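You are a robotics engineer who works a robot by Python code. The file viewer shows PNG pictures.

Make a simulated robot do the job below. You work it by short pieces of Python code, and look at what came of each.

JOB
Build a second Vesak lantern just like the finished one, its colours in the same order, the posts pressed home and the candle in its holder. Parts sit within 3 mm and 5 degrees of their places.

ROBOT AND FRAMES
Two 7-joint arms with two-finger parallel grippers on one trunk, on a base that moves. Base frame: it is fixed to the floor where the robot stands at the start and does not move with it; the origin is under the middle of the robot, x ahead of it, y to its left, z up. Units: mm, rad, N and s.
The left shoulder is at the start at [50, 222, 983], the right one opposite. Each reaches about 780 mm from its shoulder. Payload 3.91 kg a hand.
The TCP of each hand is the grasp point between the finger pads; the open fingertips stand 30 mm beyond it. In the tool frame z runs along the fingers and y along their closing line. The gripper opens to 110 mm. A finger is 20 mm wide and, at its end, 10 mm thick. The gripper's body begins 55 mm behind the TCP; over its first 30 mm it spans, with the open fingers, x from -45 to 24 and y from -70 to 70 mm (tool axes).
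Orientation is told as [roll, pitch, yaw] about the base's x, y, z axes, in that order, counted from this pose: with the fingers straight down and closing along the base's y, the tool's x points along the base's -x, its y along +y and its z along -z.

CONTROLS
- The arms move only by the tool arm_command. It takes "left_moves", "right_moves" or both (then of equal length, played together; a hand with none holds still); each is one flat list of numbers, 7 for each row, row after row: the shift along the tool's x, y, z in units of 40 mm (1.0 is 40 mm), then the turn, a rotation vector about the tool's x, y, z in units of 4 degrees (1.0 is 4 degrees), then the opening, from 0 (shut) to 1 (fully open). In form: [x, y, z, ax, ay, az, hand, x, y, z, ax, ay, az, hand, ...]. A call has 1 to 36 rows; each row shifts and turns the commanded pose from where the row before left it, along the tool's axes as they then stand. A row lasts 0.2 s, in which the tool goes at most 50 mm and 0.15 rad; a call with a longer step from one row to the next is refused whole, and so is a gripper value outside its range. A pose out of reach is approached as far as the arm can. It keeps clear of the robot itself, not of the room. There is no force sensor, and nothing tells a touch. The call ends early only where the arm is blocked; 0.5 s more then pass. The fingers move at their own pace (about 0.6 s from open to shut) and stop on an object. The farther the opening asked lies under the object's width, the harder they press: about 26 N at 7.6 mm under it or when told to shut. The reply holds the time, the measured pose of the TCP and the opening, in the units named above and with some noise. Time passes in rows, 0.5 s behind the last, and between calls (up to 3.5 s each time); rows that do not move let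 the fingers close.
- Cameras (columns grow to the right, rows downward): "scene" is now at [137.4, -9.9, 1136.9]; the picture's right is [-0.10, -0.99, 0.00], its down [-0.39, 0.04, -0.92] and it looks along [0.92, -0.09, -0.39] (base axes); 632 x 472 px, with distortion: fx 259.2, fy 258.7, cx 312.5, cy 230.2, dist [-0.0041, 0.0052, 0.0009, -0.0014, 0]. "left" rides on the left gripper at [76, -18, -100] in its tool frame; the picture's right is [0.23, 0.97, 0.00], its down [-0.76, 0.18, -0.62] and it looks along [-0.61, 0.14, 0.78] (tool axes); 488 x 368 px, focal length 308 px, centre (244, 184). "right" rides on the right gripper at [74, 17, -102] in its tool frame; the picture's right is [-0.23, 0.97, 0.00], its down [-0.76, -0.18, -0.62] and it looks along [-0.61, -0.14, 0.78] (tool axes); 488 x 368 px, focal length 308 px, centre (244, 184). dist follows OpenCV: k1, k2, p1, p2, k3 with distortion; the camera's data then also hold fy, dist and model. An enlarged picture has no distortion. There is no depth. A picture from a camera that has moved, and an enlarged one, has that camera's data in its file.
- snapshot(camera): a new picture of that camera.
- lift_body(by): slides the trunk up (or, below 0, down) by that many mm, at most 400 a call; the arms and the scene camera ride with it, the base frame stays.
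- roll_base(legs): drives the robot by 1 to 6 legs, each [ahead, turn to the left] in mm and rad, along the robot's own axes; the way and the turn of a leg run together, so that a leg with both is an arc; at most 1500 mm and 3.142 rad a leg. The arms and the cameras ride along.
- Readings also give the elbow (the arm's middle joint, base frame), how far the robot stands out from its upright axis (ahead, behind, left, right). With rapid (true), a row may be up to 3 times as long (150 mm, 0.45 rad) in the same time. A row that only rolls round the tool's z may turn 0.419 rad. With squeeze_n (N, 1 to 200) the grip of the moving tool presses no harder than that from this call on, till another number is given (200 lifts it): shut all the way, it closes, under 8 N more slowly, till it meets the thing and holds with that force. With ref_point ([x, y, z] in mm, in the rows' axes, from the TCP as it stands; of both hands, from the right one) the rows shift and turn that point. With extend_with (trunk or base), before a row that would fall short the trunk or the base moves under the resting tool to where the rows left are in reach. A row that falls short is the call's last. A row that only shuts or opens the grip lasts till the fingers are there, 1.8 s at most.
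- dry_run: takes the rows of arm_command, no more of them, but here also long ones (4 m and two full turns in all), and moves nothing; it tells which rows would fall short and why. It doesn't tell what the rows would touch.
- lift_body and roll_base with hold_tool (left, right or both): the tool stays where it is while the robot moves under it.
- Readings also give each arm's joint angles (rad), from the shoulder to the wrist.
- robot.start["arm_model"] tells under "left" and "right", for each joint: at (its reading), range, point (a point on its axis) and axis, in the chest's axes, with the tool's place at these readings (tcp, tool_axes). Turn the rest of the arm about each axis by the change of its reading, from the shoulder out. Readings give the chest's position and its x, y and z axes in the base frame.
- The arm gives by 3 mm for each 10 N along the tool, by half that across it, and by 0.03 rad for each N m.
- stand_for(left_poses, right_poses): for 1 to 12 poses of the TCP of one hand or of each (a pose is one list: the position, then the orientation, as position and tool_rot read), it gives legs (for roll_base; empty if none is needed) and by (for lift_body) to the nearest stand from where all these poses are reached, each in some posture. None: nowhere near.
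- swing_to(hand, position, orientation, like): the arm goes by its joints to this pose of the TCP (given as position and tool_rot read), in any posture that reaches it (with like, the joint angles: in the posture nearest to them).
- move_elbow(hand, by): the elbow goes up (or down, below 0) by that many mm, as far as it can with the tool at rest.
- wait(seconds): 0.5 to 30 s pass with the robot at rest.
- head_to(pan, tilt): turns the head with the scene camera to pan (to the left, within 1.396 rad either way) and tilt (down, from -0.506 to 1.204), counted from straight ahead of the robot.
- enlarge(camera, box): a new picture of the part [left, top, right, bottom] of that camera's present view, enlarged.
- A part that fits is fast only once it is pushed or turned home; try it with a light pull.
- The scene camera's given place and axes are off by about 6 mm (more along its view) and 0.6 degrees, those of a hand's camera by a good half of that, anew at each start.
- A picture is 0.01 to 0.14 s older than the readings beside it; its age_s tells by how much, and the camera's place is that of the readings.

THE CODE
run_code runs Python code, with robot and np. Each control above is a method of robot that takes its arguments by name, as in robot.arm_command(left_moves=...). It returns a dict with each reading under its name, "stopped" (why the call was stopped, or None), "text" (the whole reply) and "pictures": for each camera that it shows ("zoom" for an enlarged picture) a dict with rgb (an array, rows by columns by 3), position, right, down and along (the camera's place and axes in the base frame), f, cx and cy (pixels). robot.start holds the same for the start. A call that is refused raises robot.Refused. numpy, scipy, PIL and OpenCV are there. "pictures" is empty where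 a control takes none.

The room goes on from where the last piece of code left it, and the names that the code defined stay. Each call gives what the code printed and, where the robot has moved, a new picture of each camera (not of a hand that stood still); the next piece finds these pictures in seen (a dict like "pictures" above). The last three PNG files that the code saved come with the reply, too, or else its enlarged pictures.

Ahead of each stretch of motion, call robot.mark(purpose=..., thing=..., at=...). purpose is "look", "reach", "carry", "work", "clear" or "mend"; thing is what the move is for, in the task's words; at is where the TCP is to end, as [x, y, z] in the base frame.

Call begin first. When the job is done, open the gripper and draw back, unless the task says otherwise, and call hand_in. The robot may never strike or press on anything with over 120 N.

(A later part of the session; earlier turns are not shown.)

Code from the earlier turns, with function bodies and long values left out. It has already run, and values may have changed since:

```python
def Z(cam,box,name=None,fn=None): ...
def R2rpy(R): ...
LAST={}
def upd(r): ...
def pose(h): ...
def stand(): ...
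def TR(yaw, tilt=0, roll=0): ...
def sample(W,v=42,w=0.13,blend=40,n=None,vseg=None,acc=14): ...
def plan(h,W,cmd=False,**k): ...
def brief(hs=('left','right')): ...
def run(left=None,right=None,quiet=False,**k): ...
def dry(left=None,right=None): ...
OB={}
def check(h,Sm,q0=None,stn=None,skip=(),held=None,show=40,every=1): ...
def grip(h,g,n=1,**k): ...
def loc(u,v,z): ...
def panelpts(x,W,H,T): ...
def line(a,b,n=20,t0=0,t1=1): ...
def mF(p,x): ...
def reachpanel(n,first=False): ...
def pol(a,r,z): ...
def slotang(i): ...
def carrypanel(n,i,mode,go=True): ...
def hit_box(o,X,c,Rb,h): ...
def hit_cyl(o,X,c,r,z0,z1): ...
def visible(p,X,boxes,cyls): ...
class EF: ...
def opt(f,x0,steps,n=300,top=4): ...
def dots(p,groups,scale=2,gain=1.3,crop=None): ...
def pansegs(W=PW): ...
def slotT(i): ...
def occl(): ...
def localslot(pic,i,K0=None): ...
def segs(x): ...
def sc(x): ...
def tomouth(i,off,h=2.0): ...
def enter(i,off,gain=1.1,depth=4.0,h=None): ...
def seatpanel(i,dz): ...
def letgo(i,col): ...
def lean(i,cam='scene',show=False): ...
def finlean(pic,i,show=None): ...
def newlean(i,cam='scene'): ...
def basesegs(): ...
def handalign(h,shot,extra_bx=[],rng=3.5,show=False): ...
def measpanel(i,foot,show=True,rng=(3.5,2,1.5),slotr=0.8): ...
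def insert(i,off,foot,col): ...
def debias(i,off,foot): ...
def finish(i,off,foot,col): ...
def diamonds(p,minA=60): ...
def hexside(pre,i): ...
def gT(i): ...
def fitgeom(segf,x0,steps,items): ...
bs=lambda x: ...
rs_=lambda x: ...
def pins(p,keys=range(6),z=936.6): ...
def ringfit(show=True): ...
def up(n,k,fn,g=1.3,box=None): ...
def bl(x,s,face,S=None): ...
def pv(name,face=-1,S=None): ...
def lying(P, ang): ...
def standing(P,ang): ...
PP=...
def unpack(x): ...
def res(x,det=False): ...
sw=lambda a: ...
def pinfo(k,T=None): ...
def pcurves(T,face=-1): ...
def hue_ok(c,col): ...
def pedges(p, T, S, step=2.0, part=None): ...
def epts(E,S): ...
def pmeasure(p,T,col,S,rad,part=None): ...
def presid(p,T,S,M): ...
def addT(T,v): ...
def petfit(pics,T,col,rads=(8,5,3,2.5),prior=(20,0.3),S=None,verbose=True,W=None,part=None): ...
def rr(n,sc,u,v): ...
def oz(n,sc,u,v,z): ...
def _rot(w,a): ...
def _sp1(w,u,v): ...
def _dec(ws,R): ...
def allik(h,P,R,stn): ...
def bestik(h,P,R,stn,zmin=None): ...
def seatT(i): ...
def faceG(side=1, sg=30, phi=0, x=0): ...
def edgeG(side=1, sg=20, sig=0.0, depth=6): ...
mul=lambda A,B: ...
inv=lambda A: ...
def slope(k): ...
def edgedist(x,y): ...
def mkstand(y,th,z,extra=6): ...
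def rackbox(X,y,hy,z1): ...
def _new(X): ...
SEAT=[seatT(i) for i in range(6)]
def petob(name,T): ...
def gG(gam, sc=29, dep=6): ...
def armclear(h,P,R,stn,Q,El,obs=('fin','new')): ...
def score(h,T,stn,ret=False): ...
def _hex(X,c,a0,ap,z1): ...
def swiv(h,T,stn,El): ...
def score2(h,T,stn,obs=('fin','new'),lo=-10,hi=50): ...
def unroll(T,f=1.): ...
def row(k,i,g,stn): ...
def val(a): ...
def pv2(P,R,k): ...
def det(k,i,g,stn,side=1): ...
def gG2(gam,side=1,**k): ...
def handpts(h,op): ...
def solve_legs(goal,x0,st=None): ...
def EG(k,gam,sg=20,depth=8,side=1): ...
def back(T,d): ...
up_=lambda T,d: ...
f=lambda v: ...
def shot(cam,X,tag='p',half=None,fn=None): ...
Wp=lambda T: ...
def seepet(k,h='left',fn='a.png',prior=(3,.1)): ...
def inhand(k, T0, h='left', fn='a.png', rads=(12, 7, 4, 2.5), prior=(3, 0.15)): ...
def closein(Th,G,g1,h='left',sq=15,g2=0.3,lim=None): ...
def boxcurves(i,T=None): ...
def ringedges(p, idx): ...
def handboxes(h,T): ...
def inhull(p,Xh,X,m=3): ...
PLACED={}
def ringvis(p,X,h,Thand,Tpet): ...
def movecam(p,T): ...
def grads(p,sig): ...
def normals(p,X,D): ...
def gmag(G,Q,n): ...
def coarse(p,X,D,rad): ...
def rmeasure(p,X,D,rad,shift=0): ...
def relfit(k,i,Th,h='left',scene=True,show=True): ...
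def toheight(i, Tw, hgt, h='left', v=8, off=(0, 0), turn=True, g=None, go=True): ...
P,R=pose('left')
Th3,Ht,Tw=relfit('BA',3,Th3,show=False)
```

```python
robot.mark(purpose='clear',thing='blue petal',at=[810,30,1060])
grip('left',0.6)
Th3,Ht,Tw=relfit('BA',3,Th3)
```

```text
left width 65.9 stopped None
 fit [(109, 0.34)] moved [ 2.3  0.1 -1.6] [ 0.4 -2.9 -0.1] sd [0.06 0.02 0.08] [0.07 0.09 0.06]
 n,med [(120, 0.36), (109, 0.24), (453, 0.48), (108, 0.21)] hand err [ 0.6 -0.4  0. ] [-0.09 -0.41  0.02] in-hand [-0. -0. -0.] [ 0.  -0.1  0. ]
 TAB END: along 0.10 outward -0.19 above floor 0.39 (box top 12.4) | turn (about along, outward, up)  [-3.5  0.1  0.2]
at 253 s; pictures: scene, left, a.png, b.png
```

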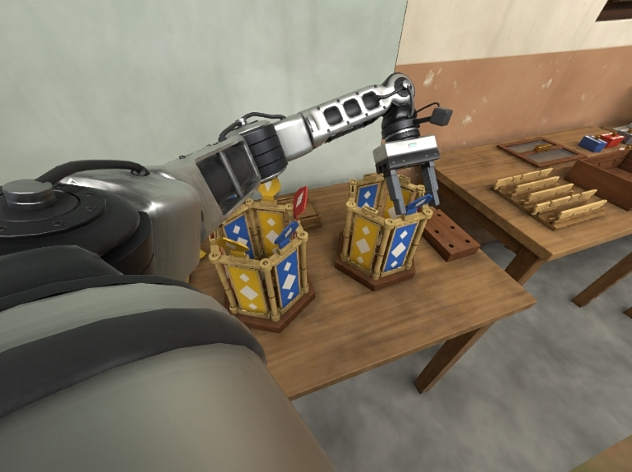

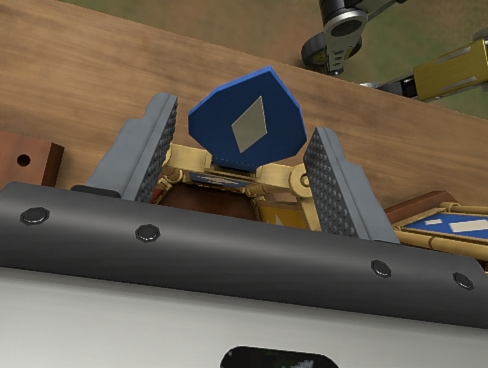

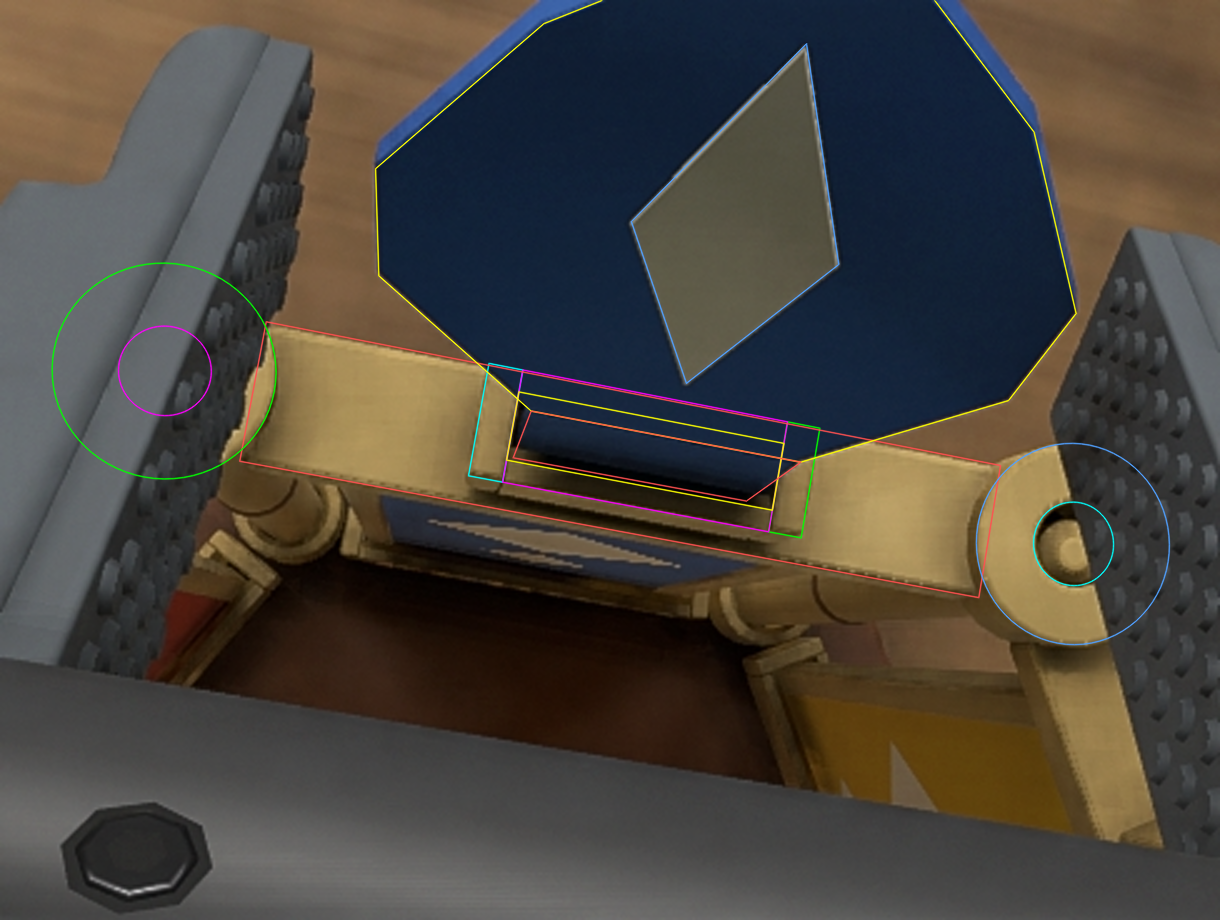

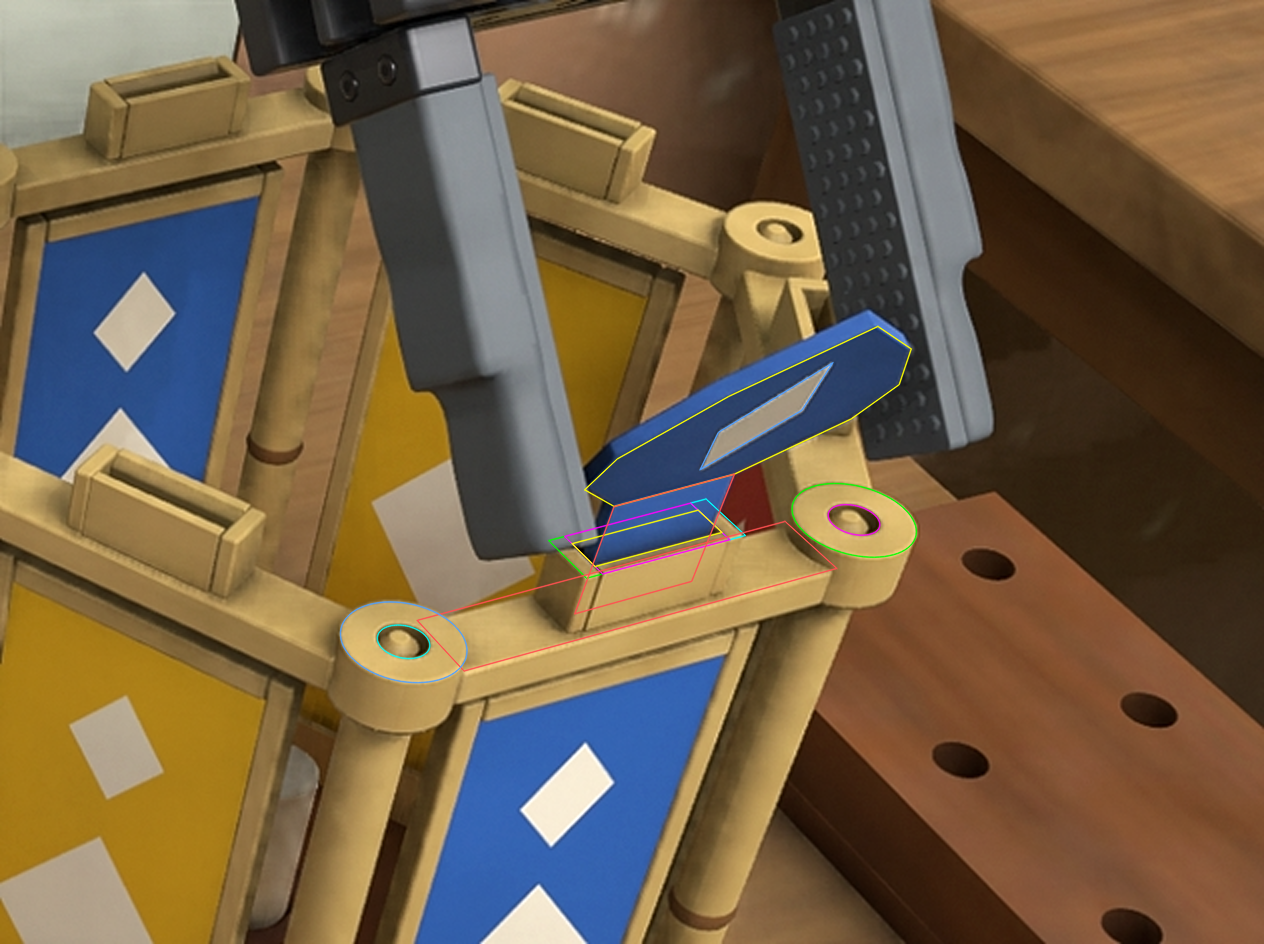

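```python
def placed(i,Tw):
    PLACED[i]=Tw;petob('p%d'%i,Tw)
placed(3,Tw)
P,R=pose('left');q0=np.array(LAST['left_joint angles'])
for gam in(30,36):
    Gr=EG('RA',gam,sg=22,depth=6);Tg=mul(PP['RA'],Gr);Tl=back(Tg,50);print(gam,Tg[0],R2rpy(Tg[1]))
    S1=plan('left',[(*back((P+[0,0,15],R),40),.6,25),(np.array([900,130,1100.]),TR(0.5,-0.4),.62,150),(np.array([1045,400,1040.]),TR(1.3,0.15),.62,120),(*back(Tg,120),.62,60),(*Tl,.62),(*Tg,.6)],vseg=[25]);q=check('left',S1,skip=('RA',))
    held=Wp(inv(Gr));Tp=mul(SEAT[2],Gr)
    S2=sample([(*Tg,.5),(*up_(Tg,70),.5),(np.array([1045,390,1030.]),TR(1.45,0.0),.5,130),(np.array([900,100,1100.]),TR(1.25,-0.6),.5,150),(*up_(Tp,70),.5),(*up_(Tp,0),.5)]);q=check('left',S2,q,skip=('RA',),held=held)
    print(det('RA',2,gam,stand()))
```

```text
30 [1039.41  491.35  784.72] [ 0.02 -0.47  1.52]
rows 23 unreach [] q end [ 0.83  1.39 -1.54  0.91 -1.63  1.22 -0.89] elbow [ 822.99  509.31 1116.06]
  near: [((4.3), 'fing', 'p3', 1), ((5.0), 'fing', 'YA', 23), ((6.6), 'fing', 'petrack', 23), ((12.0), 'fing', 'table', 23), ((22.0), 'fing', 'new', 0), ((28.0), 'fore', 'fin', 22), ((34.7), 'fing', 'fin', 11), ((34.8), 'cam', 'panrack', 23)]
rows 22 unreach [] q end [ 1.03  1.01 -0.99  1.43 -1.17  0.79 -0.83] elbow [ 823.74  399.88 1084.54]
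  near: [((-4.0), 'held', 'new', 22), ((3.7), 'held', 'petrack', 0), ((6.6), 'fing', 'petrack', 0), ((9.3), 'held', 'table', 0), ((10.4), 'fing', 'YA', 0), ((12.1), 'fing', 'table', 0), ((14.8), 'upper', 'fin', 22), ((17.0), 'fing', 'p3', 22), ((17.8), 'fore', 'fin', 22), ((21.5), 'held', 'YA', 0), ((24.2), 'fing', 'new', 22), ((29.5), 'body', 'p3', 22)]
 | d 539 0.52(q6)/42 0.67(q6)/43 0.79(q3)/39 | d 467 1.08(q4)/51 0.52(q3)/68 0.02(q3)/81
36 [1039.3   489.17  783.47] [ 0.02 -0.57  1.52]
rows 23 unreach [] q end [ 0.81  1.33 -1.5   0.87 -1.74  1.31 -0.85] elbow [ 823.8   495.8  1103.47]
  near: [((4.3), 'fing', 'p3', 1), ((5.0), 'fing', 'YA', 23), ((6.7), 'fing', 'petrack', 23), ((11.4), 'fing', 'table', 23), ((11.6), 'fore', 'fin', 21), ((19.6), 'cam', 'panrack', 23), ((22.0), 'fing', 'new', 0), ((35.2), 'fing', 'fin', 11), ((39.0), 'body', 'panrack', 23)]
rows 22 unreach [] q end [ 1.09  0.98 -1.02  1.42 -1.29  0.88 -0.71] elbow [ 824.1   389.05 1091.48]
  near: [((-4.0), 'held', 'new', 22), ((3.7), 'held', 'petrack', 0), ((6.8), 'fing', 'petrack', 0), ((9.3), 'held', 'table', 0), ((10.4), 'fing', 'YA', 0), ((11.5), 'fing', 'table', 0), ((12.5), 'fore', 'fin', 0), ((17.4), 'fing', 'p3', 22), ((19.6), 'cam', 'panrack', 0), ((21.5), 'held', 'YA', 0), ((24.0), 'fing', 'new', 22), ((25.4), 'upper', 'fin', 22)]
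 | d 544 0.47(q6)/25 0.61(q6)/27 0.75(q3)/24 | d 469 0.99(q3)/68 0.38(q3)/87 -0.08(q3)/100
at 253 s; pictures: none, as the robot has not moved
```

```python
def withelbow(h,dz):
    d,Q,m,El=allik(h,*pose(h),stand());q0=np.array(LAST[h+'_joint angles']);e0=LAST[h+'_elbow'][2]
    c=np.abs(El[:,2]-e0-dz)/30+np.linalg.norm(Q-q0,axis=1);i=np.argmin(c);print('elbow',El[i].round(),Q[i].round(2),round(m[i],2));return Q[i]
gam=30;Gr=EG('RA',gam,sg=22,depth=6);Tg=mul(PP['RA'],Gr);Tl=back(Tg,50);held=Wp(inv(Gr));Tp=mul(SEAT[2],Gr)
for dz in(45,70):
    q=withelbow('left',dz)
    S1=plan('left',[(*back((P+[0,0,15],R),40),.6,25),(np.array([900,130,1110.]),TR(0.5,-0.4),.6,150),(np.array([1050,390,1055.]),TR(1.3,0.15),.58,120),(*back(Tg,120),.58,60),(*Tl,.58),(*Tg,.57)],vseg=[25]);q=check('left',S1,q,skip=('RA',))
    S2=sample([(*Tg,.5),(*up_(Tg,70),.5),(np.array([1045,390,1030.]),TR(1.45,0.0),.5,130),(np.array([900,100,1100.]),TR(1.25,-0.6),.5,150),(*up_(Tp,70),.5),(*up_(Tp,0),.5)]);q=check('left',S2,q,skip=('RA',),held=held,show=50)
```

```text
elbow [ 810.  312. 1142.] [ 1.46  0.77 -1.44  1.02 -0.94  1.65 -1.65] 0.36
rows 23 unreach [] q end [ 1.21  1.37 -2.06  0.91 -1.48  1.15 -0.89] elbow [ 827.82  497.34 1129.11]
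  near: [((4.3), 'fing', 'p3', 1), ((6.6), 'fing', 'YA', 23), ((6.6), 'fing', 'petrack', 23), ((12.0), 'fing', 'table', 23), ((22.0), 'fing', 'new', 0), ((25.9), 'fore', 'fin', 23), ((34.8), 'cam', 'panrack', 23)]
rows 22 unreach [] q end [ 1.36  1.07 -1.49  1.43 -0.85  0.63 -0.98] elbow [ 832.99  399.36 1132.22]
  near: [((-4.0), 'held', 'new', 22), ((3.7), 'held', 'petrack', 0), ((6.6), 'fing', 'petrack', 0), ((9.3), 'held', 'table', 0), ((10.4), 'fing', 'YA', 0), ((12.1), 'fing', 'table', 0), ((17.0), 'fing', 'p3', 22), ((21.5), 'held', 'YA', 0), ((24.2), 'fing', 'new', 22), ((25.9), 'fore', 'fin', 0), ((29.5), 'body', 'p3', 22), ((34.8), 'cam', 'panrack', 0)]
elbow [ 810.  310. 1175.] [ 1.63  0.76 -1.79  1.02 -0.72  1.55 -1.73] 0.46
rows 23 unreach [] q end [ 1.46  1.33 -2.45  0.91 -1.33  1.08 -0.9 ] elbow [ 831.63  483.56 1140.01]
  near: [((4.3), 'fing', 'p3', 1), ((6.6), 'fing', 'YA', 23), ((6.6), 'fing', 'petrack', 23), ((12.0), 'fing', 'table', 23), ((22.0), 'fing', 'new', 0), ((23.3), 'fore', 'fin', 23), ((34.8), 'cam', 'panrack', 23)]
rows 22 unreach [] q end [ 1.58  1.06 -1.82  1.43 -0.59  0.55 -1.13] elbow [ 834.13  394.04 1162.32]
  near: [((-4.0), 'held', 'new', 22), ((3.7), 'held', 'petrack', 0), ((6.6), 'fing', 'petrack', 0), ((9.3), 'held', 'table', 0), ((10.4), 'fing', 'YA', 0), ((12.1), 'fing', 'table', 0), ((17.0), 'fing', 'p3', 22), ((21.5), 'held', 'YA', 0), ((23.3), 'fore', 'fin', 0), ((24.2), 'fing', 'new', 22), ((29.5), 'body', 'p3', 22), ((34.8), 'cam', 'panrack', 0)]
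at 253 s; pictures: none, as the robot has not moved
```

```python
r=upd(robot.move_elbow(hand='left',by=45));brief(['left'])
P,R=pose('left');gam=28;Gr=EG('RA',gam,sg=22,depth=6);Tg=mul(PP['RA'],Gr);Tl=back(Tg,50)
S1=plan('left',[(*back((P+[0,0,12],R),45),.6,20),(np.array([900,130,1110.]),TR(0.5,-0.4),.6,150),(np.array([1050,390,1055.]),TR(1.3,0.15),.58,120),(*back(Tg,120),.58,60),(*Tl,.58)],vseg=[22]);q=check('left',S1,skip=('RA',))
r=dry(left=S1)
if r['text'].startswith('every'):
    robot.mark(purpose='reach',thing='red petal',at=[float(a) for a in Tg[0].round()])
    run(left=S1,squeeze_n=15);Tb,p=seepet('RA');pinfo('RA',Tb)
```

```text
left [758.9, 22.2, 1000.0] [0.003, 0.729, 0.088] w 65.9 q [1.466, 0.764, -1.463, 1.021, -0.929, 1.635, -1.655] elb [813.0, 308.4, 1142.7]
t 253.6 stand [ 316.6   382.8    -1.13 1167.9 ] stopped None
rows 23 unreach [] q end [ 1.38  1.46 -2.03  1.04 -1.59  1.29 -0.86] elbow [ 824.32  517.21 1149.86]
  near: [((4.4), 'fing', 'p3', 1), ((22.4), 'fing', 'new', 0), ((37.6), 'fore', 'fin', 23)]
every row is in reach
left [1038.6, 470.7, 830.9] [0.021, -0.431, 1.52] w 64.0 q [1.262, 1.471, -1.876, 1.044, -1.616, 1.309, -0.859] elb [824.2, 522.2, 1143.9]
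t 258.6 stand [ 317.3   384.9    -1.13 1166.4 ] stopped None
 err left [-0.75 -0.5   0.4 ] [ 0.01  0.12 -0.01]
["left joints allow a turn about the tool's z of: [2.094, -3.84]"]
 fit [(136, 0.14)] moved [ 1.1  0.2 -2.8] [ 7.8 -1.9  1.4] sd [0.03 0.08 0.08] [0.12 0.23 0.09]
RA [1041.6  522.8  768.6] tabdir 89.1 tab rise 4.6 roll -0.7 | under: tip [1041.1  473.1  738.7] 2+- 754.2 754.8 tab end 769.0 769.3
at 259 s; pictures: scene, left, a.png
```

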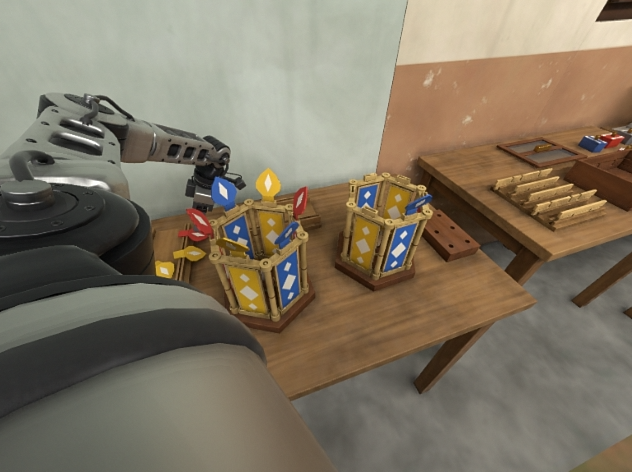

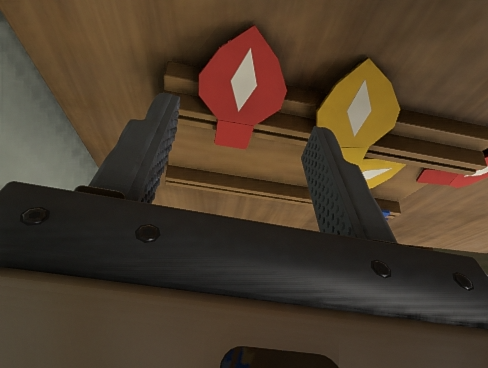

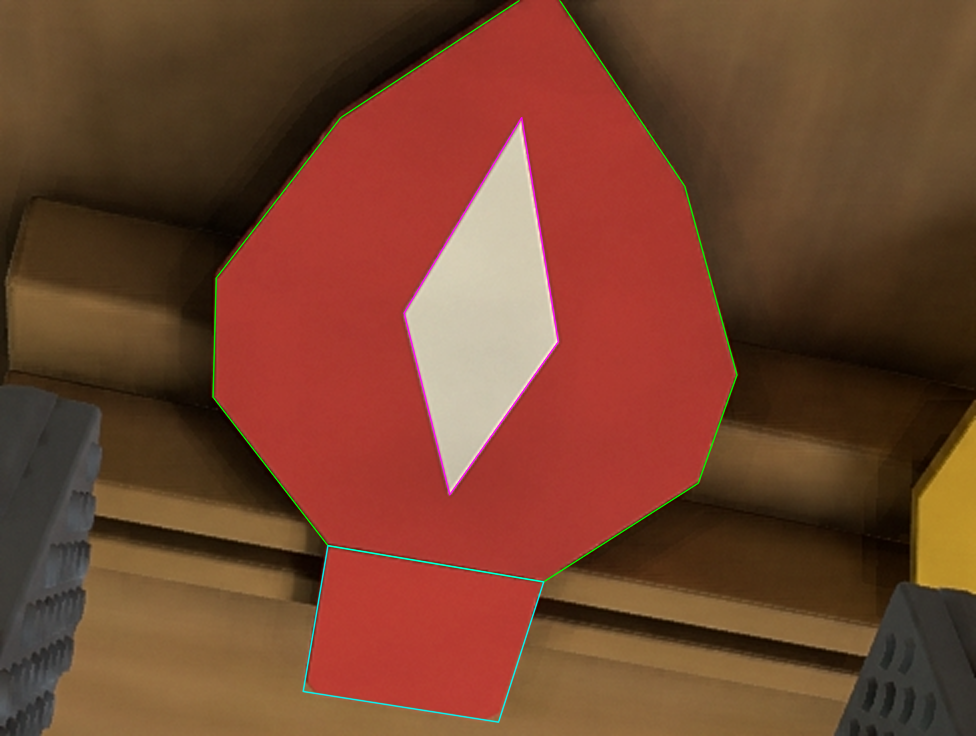

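```python
OB.pop('RA')
for gam in(22,25):
    Gr=EG('RA',gam,sg=23,depth=6);Tg=mul(Tb,Gr);held=Wp(inv(Gr));Tp=mul(SEAT[2],Gr)
    S=plan('left',[(*back(Tg,22),.57,20),(*Tg,.57)],v=22);q=check('left',S)
    S2=sample([(*Tg,.5),(*up_(Tg,70),.5),(np.array([1045,390,1030.]),TR(1.45,0.0),.5,130),(np.array([900,100,1100.]),TR(1.25,-0.6),.5,150),(*up_(Tp,70),.5),(*up_(Tp,0),.5)]);q=check('left',S2,q,held=held,show=50,skip=('petrack','table'))
```

```text
rows 4 unreach [] q end [ 1.1   1.37 -1.95  0.9  -1.51  1.14 -0.84] elbow [ 827.73  499.11 1124.53]
  near: [((1.4), 'fing', 'petrack', 4), ((6.2), 'fing', 'table', 4), ((8.2), 'fing', 'YA', 3), ((26.0), 'fore', 'fin', 4), ((29.8), 'cam', 'panrack', 4)]
rows 23 unreach [] q end [ 1.16  1.07 -1.3   1.42 -0.71  0.59 -1.18] elbow [ 830.54  409.43 1107.24]
  near: [((-4.0), 'held', 'new', 23), ((11.1), 'fing', 'YA', 0), ((16.8), 'fing', 'p3', 23), ((22.9), 'fore', 'fin', 23), ((23.4), 'held', 'YA', 0), ((25.4), 'body', 'p3', 23), ((25.5), 'fing', 'new', 23), ((28.4), 'body', 'new', 23), ((29.8), 'cam', 'panrack', 0), ((33.2), 'upper', 'fin', 23), ((40.3), 'held', 'p3', 23), ((42.4), 'wrist', 'new', 23)]
rows 4 unreach [] q end [ 1.1   1.33 -1.95  0.88 -1.54  1.17 -0.82] elbow [ 828.76  490.63 1119.86]
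  near: [((1.8), 'fing', 'petrack', 4), ((5.9), 'fing', 'table', 4), ((8.2), 'fing', 'YA', 4), ((17.3), 'fore', 'fin', 4), ((22.2), 'cam', 'panrack', 4)]
rows 23 unreach [] q end [ 1.22  1.07 -1.35  1.43 -0.78  0.6  -1.09] elbow [ 831.77  406.2  1115.35]
  near: [((-4.0), 'held', 'new', 23), ((11.4), 'fing', 'YA', 0), ((17.1), 'fing', 'p3', 23), ((17.3), 'fore', 'fin', 0), ((22.2), 'cam', 'panrack', 0), ((23.4), 'held', 'YA', 0), ((25.3), 'fing', 'new', 23), ((27.1), 'body', 'p3', 23), ((33.6), 'body', 'new', 23), ((40.2), 'body', 'panrack', 0), ((40.3), 'held', 'p3', 23), ((41.1), 'upper', 'fin', 23)]
at 259 s; pictures: none, as the robot has not moved
```

```python
Gr=EG('RA',22,sg=25.5,depth=5.5);Tg=mul(Tb,Gr)
S=plan('left',[(*back(Tg,22),.57,20),(*back(Tg,1.5),.57)],v=20);q=check('left',S)
run(left=S);Th,p=inhand('RA',inv(Gr))
def verts(Th): print('contact vertices in tool',[(Th[1]@pv(a,0)+Th[0]).round(1) for a in('1+','2+','1-','2-')])
verts(Th)
```

```text
rows 4 unreach [] q end [ 1.11  1.36 -1.95  0.91 -1.51  1.14 -0.84] elbow [ 827.95  498.   1124.39]
  near: [((2.6), 'fing', 'petrack', 4), ((6.8), 'fing', 'table', 4), ((8.2), 'fing', 'YA', 4), ((24.3), 'fore', 'fin', 4), ((30.3), 'cam', 'panrack', 4)]
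left [1041.4, 489.5, 777.2] [-0.013, -0.461, 1.562] w 62.8 q [1.087, 1.361, -1.929, 0.888, -1.504, 1.14, -0.852] elb [825.7, 496.5, 1122.4]
t 260.0 stand [ 317.2   384.9    -1.13 1166.4 ] stopped None
 err left [ 0.53  0.52 -2.1 ] [-0.15  0.04  0.12]
["left joints allow a turn about the tool's z of: [2.094, -3.84]"]
 fit [(131, 0.22)] moved [-0.3  2.3 -0.3] [0.2 0.1 0.1] sd [0.08 0.03 0.12] [0.2  0.14 0.06]
contact vertices in tool [array([-11.8,  28.3,  23.7]), array([ 0.2, 29.3, 24.3]), array([-11.7, -23.7,  23.5]), array([  0.2, -24.7,  24.1])]
at 260 s; pictures: scene, left, a.png
```

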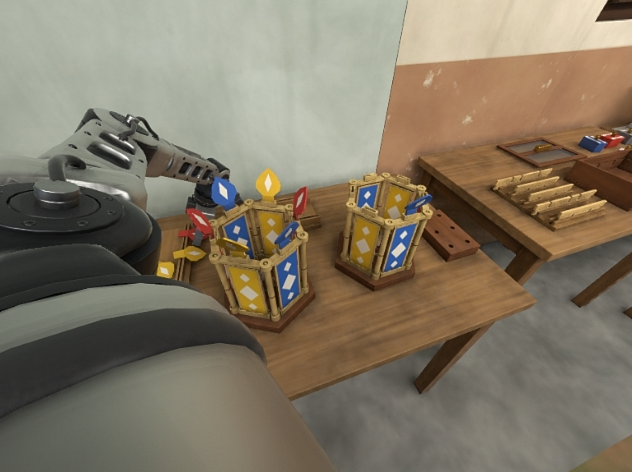

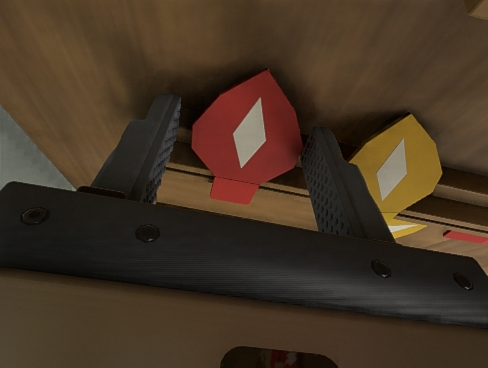

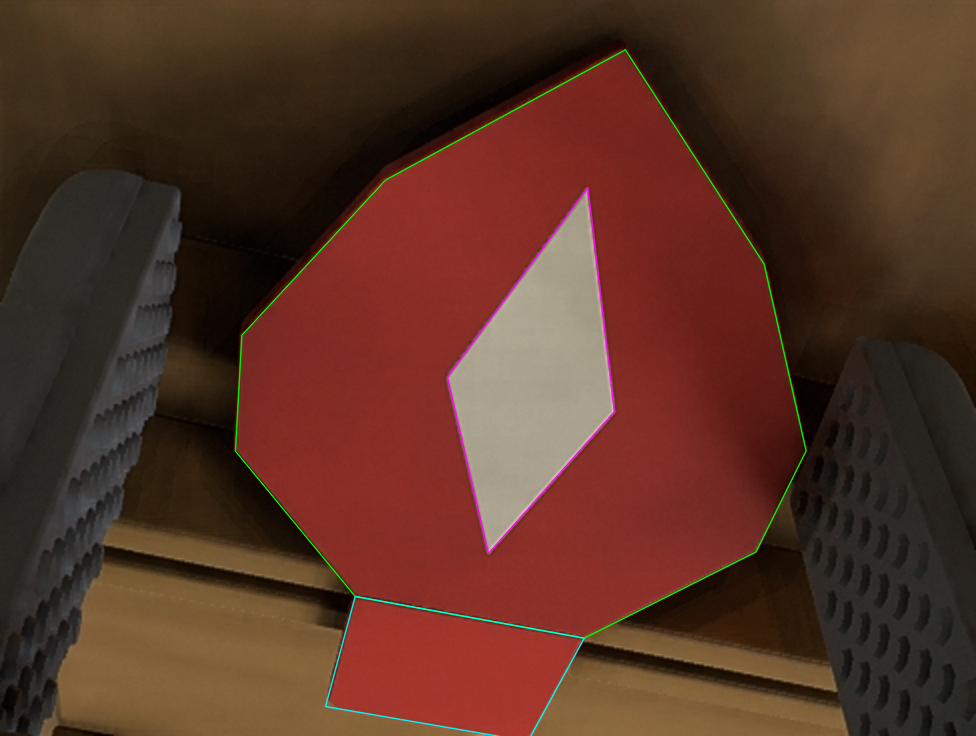

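```python
closein(Th,Gr,0.54,lim=[0,2.0,0])
Th,p=inhand('RA',inv(Gr));verts(Th)
G=inv(Th);held=Wp(Th);Tp=mul(SEAT[2],G);P,R=pose('left')
S2=plan('left',[(P+[3,-4,70],R,None,40),(np.array([1045,390,1030.]),TR(1.45,0.0),None,130),(np.array([890,90,1105.]),TR(1.25,-0.6),None,150),(*up_(Tp,70),None,40),(*up_(Tp,23),None)],vseg=[30,None,None,None,22]);q=check('left',S2,held=held,skip=('petrack','table'))
r=dry(left=S2)
```

```text
shift [0. 2. 0.] width 52.9 None
 fit [(131, 0.22)] moved [-0.5  0.   0.7] [ 0.2 -0.2  0.3] sd [0.07 0.03 0.1 ] [0.17 0.09 0.05]
contact vertices in tool [array([-12.1,  26.1,  24.7]), array([-0.1, 27.2, 25.4]), array([-11.8, -25.9,  24.6]), array([  0.2, -26.8,  25.2])]
rows 24 unreach [] q end [ 1.2   1.08 -1.28  1.45 -0.76  0.62 -1.09] elbow [ 832.22  411.19 1115.3 ]
  near: [((10.6), 'held', 'new', 24), ((17.5), 'fing', 'YA', 0), ((21.2), 'held', 'YA', 0), ((24.3), 'fore', 'fin', 0), ((29.7), 'cam', 'panrack', 0), ((34.5), 'body', 'p3', 24), ((36.2), 'fing', 'p3', 24)]
every row is in reach
at 262 s; pictures: scene, left, a.png
```

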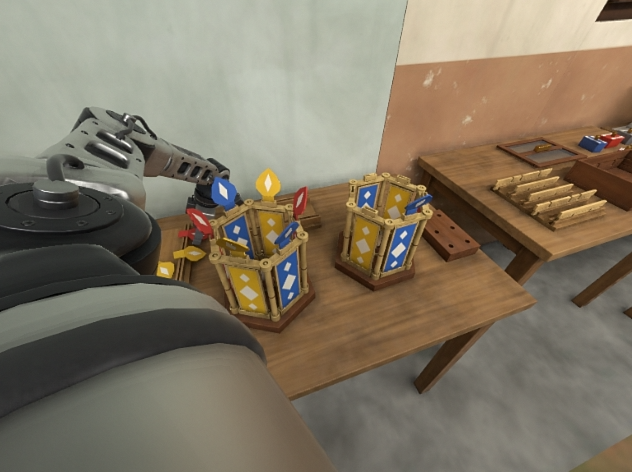

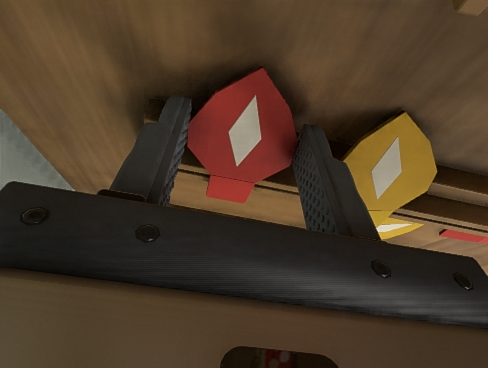

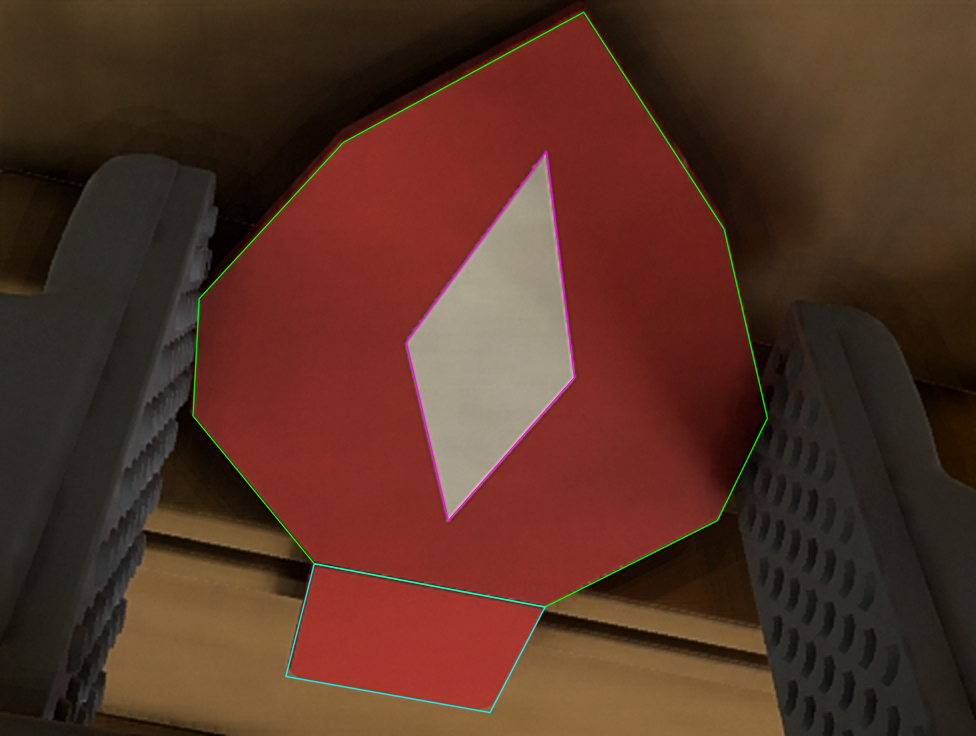

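```python
robot.mark(purpose='carry',thing='red petal',at=[float(a) for a in Tp[0].round()])
run(left=S2)
Th3,Ht,Tw=relfit('RA',2,Th)
```

```text
left [805.6, -31.9, 1021.6] [0.021, 1.191, 1.147] w 52.9 q [1.196, 1.087, -1.274, 1.449, -0.757, 0.621, -1.094] elb [829.1, 407.3, 1112.6]
t 266.9 stand [ 316.4   383.     -1.13 1164.6 ] stopped None
 err left [-0.78  0.28 -3.54] [-0.03  0.11 -0.33]
["left joints allow a turn about the tool's z of: [2.094, -4.887]"]
 fit [(127, 0.16)] moved [ 0.4 -0.1 -0.2] [-0.  -0.1  0. ] sd [0.05 0.03 0.09] [0.15 0.09 0.05]
 n,med [(76, 0.48), (125, 0.12), (338, 0.47), (95, 0.31)] hand err [1.  1.1 1.3] [-0.73  0.1  -0.11] in-hand [ 0. -0. -0.] [-0.2  0.1 -0. ]
 TAB END: along 0.31 outward -0.65 above floor 21.33 (box top 12.4) | turn (about along, outward, up)  [ 0.7  0.1 -0.7]
at 267 s; pictures: scene, left, a.png, b.png
```

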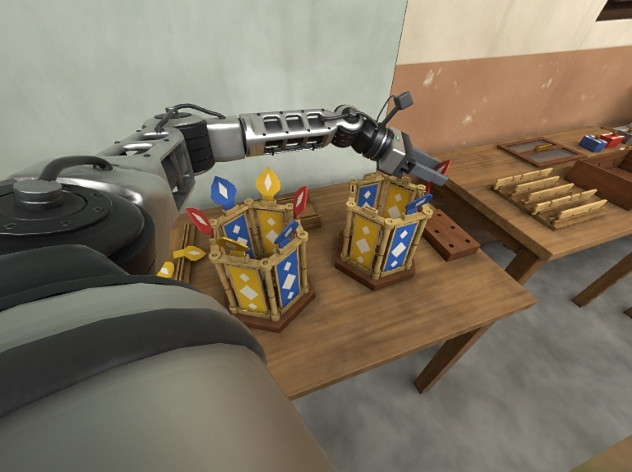

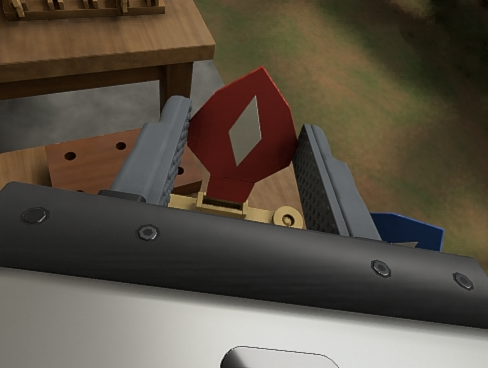

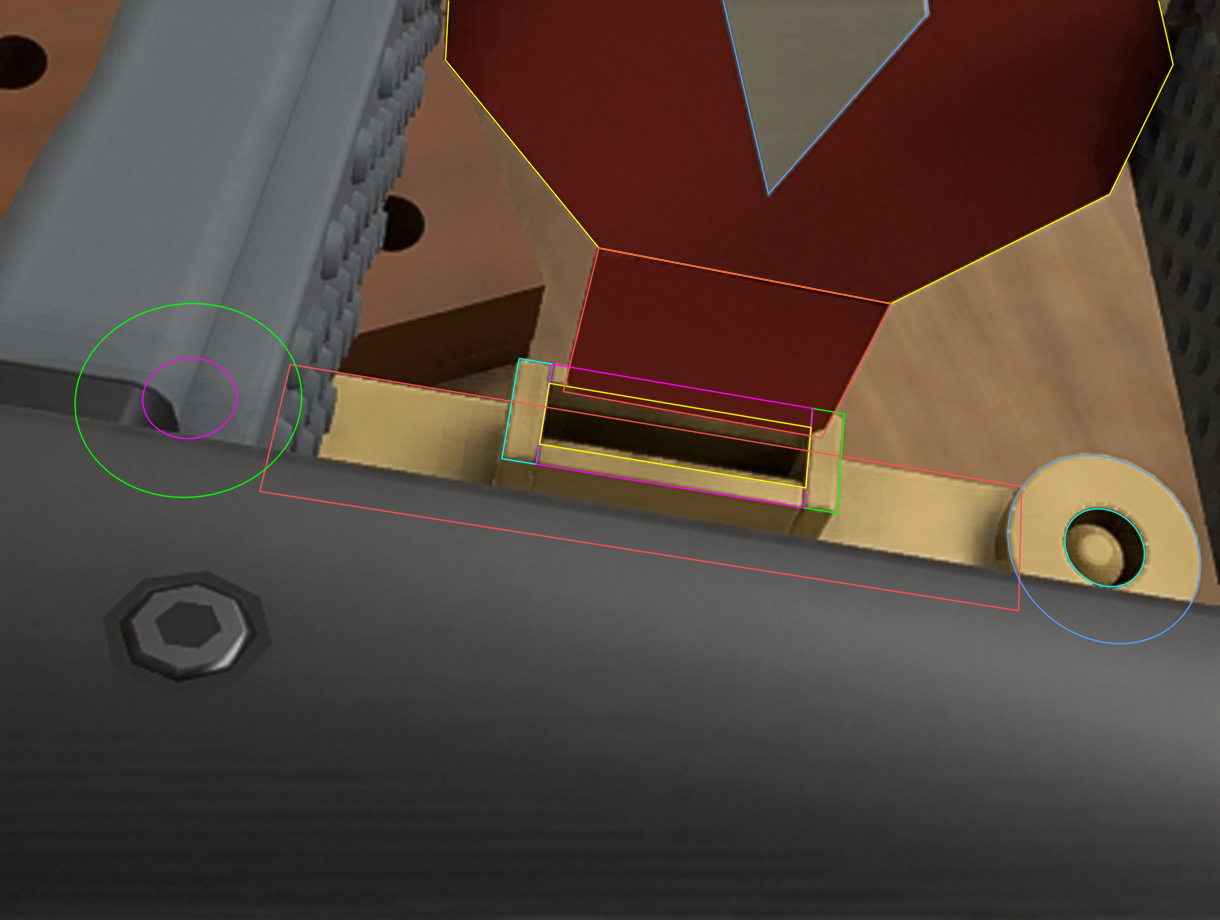

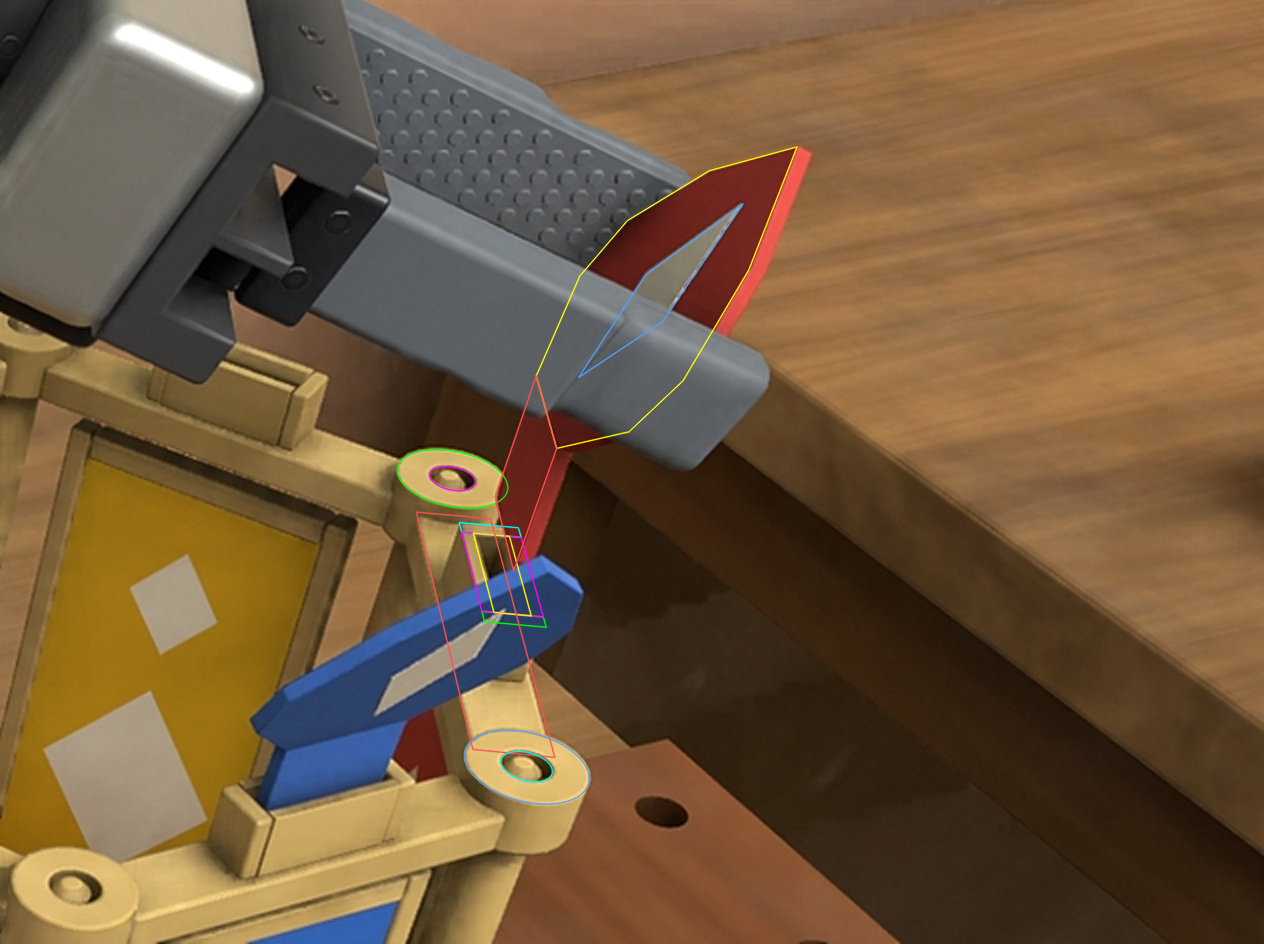

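```python
toheight(2,Tw,14.5,v=6)
Th3,Ht,Tw=relfit('RA',2,Th3)
Z('scene',[190,110,340,222],None,'c.png');
```

```text
left [803.6, -33.5, 1017.7] [0.024, 1.177, 1.167] w 52.9 q [1.203, 1.086, -1.293, 1.457, -0.784, 0.602, -1.065] elb [829.1, 407.3, 1112.6]
t 267.7 stand [ 316.4   383.     -1.13 1164.6 ] stopped None
 err left [-1.64 -0.29  2.79] [ 0.11 -0.02  0.31]
["left joints allow a turn about the tool's z of: [2.094, -4.887]"]
 fit [(125, 0.21)] moved [-0. -0.  0.] [ 0.3 -0.2  0.1] sd [0.06 0.03 0.09] [0.16 0.11 0.05]
 n,med [(83, 0.55), (125, 0.16), (306, 0.47), (87, 0.21)] hand err [ 2.1  1.2 -0.3] [-0.44  0.46 -0.44] in-hand [ 0.  -0.  -0.1] [-0.2  0.1 -0. ]
 TAB END: along 0.84 outward -0.00 above floor 15.63 (box top 12.4) | turn (about along, outward, up)  [-0.3 -0.4  0. ]
at 268 s; pictures: scene, left, a.png, b.png, c.png
```

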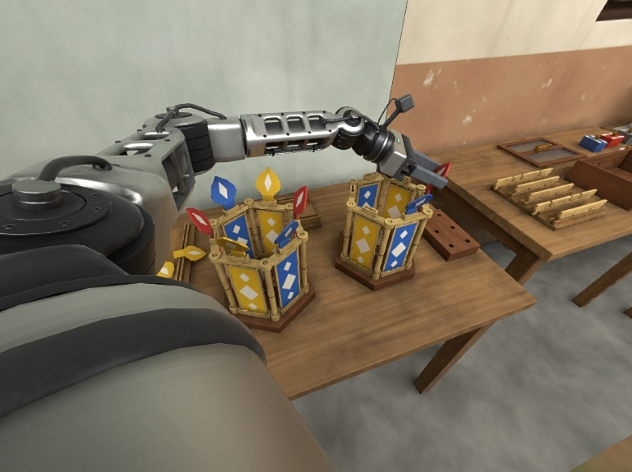

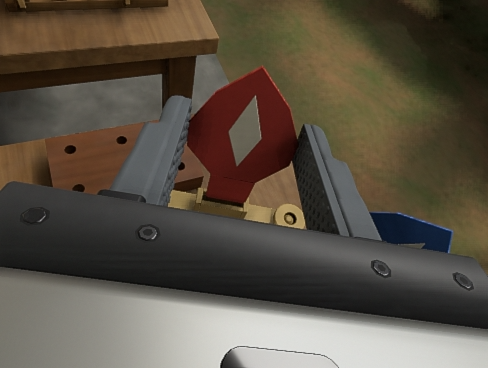

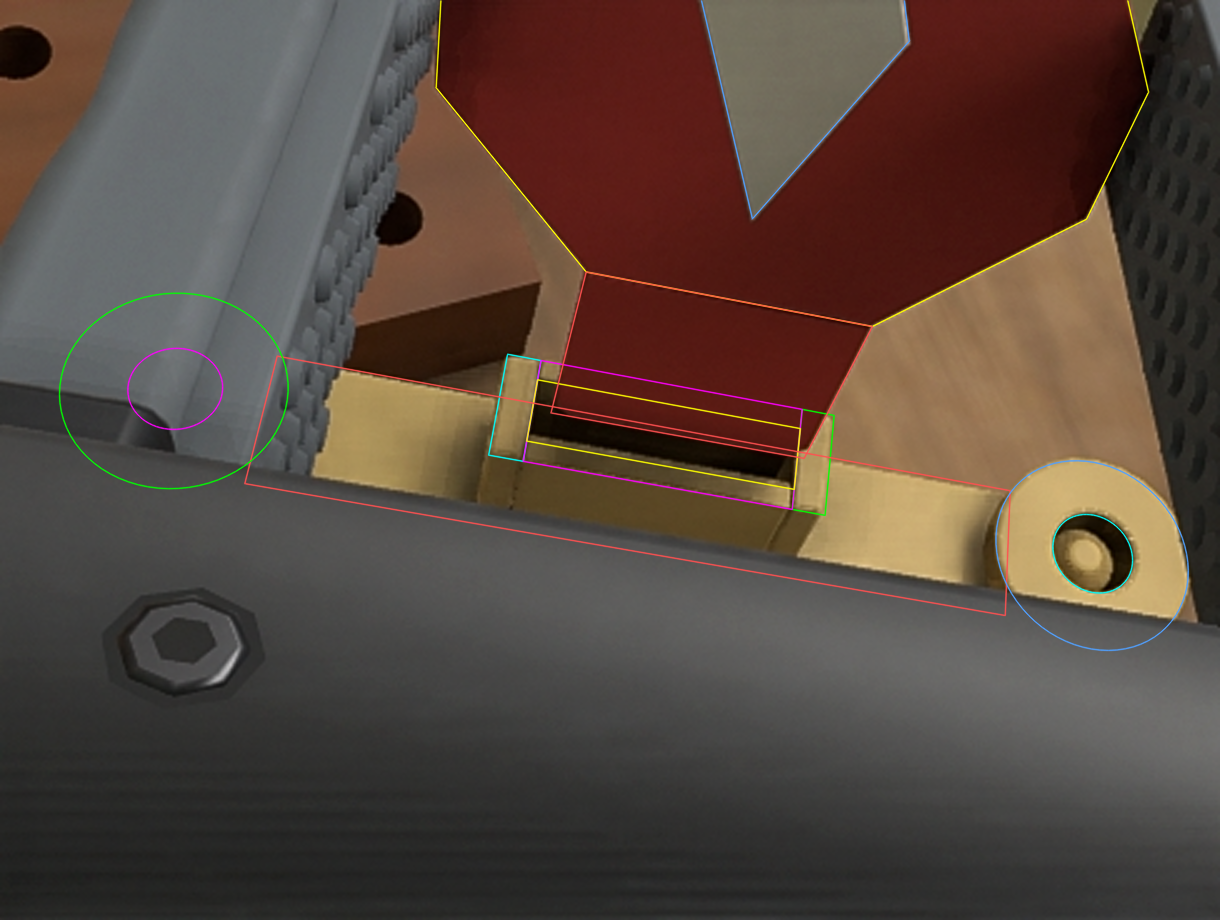

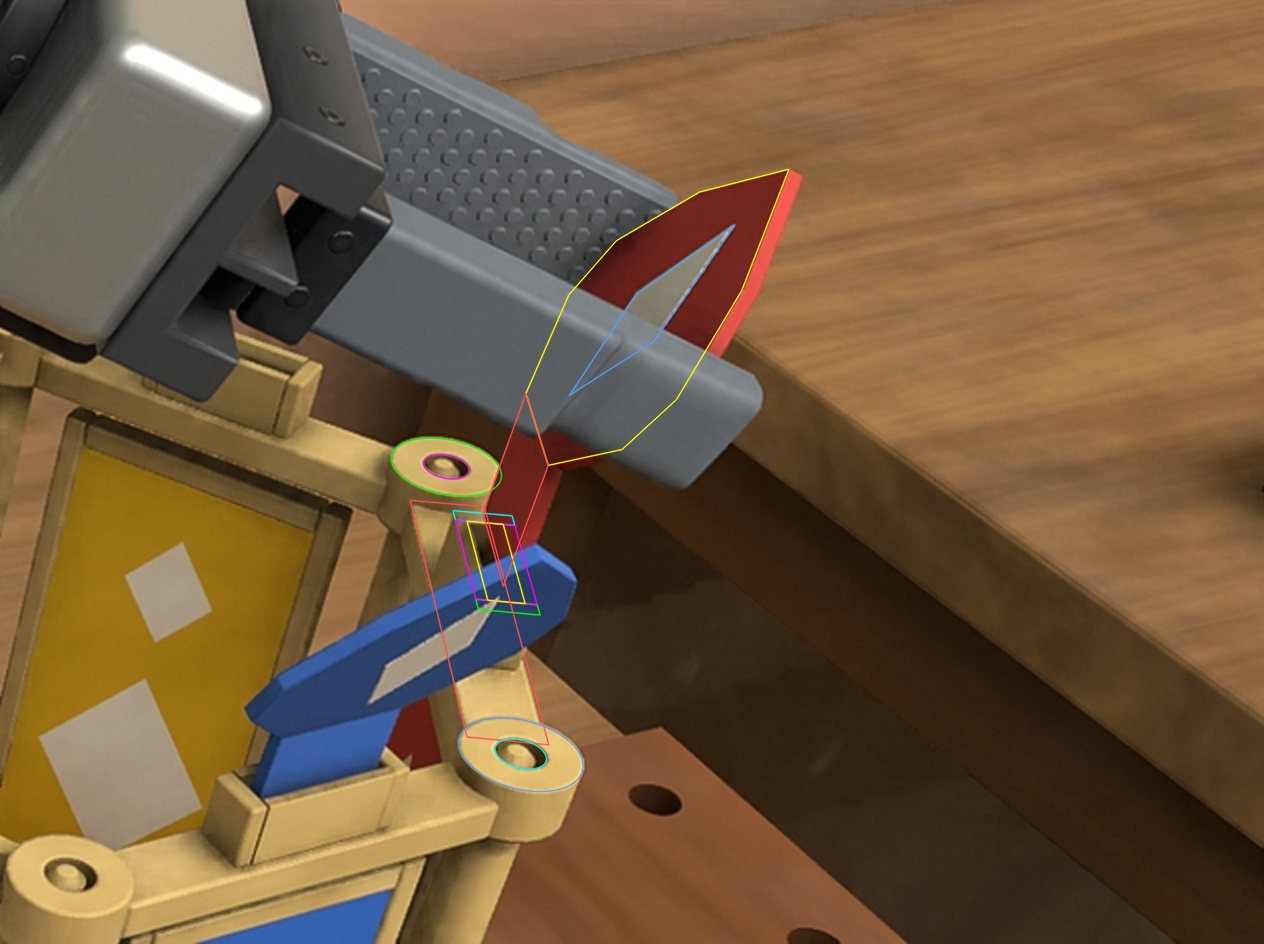

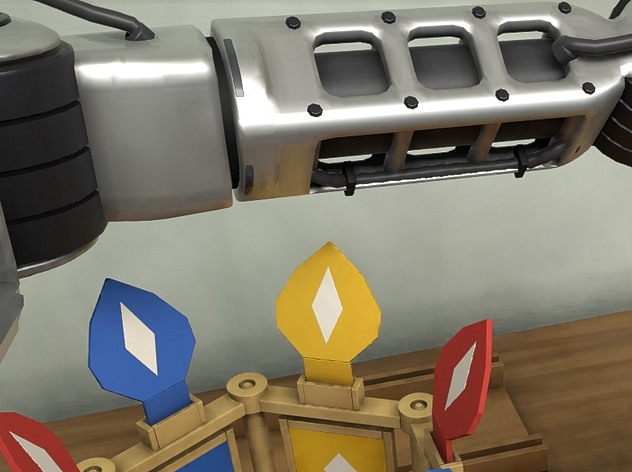

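```python
def insert(i,Tw,h='left',hgt=-0.5,first=1.8,gain=1.0):
    P,R=pose(h);e0=Tw[0]+Tw[1]@[0,0,-25];e1=SEAT[i][0]+[0,0,hgt-25];d=e1-e0;d[:2]*=gain
    S=plan(h,[(P+[d[0],d[1],-first],R,None,0),(P+d,R)],v=6,vseg=[2,None]);return run(**{h:S})
insert(2,Tw)
Th3,Ht,Tw=relfit('RA',2,Th3)
```

```text
left [804.7, -32.7, 1001.5] [0.024, 1.177, 1.167] w 52.9 q [1.155, 1.075, -1.274, 1.44, -0.759, 0.592, -1.117] elb [829.2, 409.5, 1105.8]
t 269.1 stand [ 316.3   383.1    -1.13 1164.7 ] stopped None
 err left [ 0.34  1.16 -0.07] [-0. -0.  0.]
["left joints allow a turn about the tool's z of: [2.094, -5.061]"]
 fit [(109, 0.18)] moved [0.1 0.  0.1] [ 0.1  0.7 -0.1] sd [0.1  0.03 0.09] [0.17 0.41 0.08]
 n,med [(73, 0.4), (109, 0.17), (220, 0.49), (66, 0.21)] hand err [ 1.2  0.3 -0.3] [-0.51  0.4  -0.08] in-hand [-0.  -0.  -0.1] [-0.3 -0.2  0. ]
 TAB END: along 0.47 outward 0.36 above floor -0.47 (box top 12.4) | turn (about along, outward, up)  [ 0.2 -0.4  0.3]
at 269 s; pictures: scene, left, a.png, b.png
```

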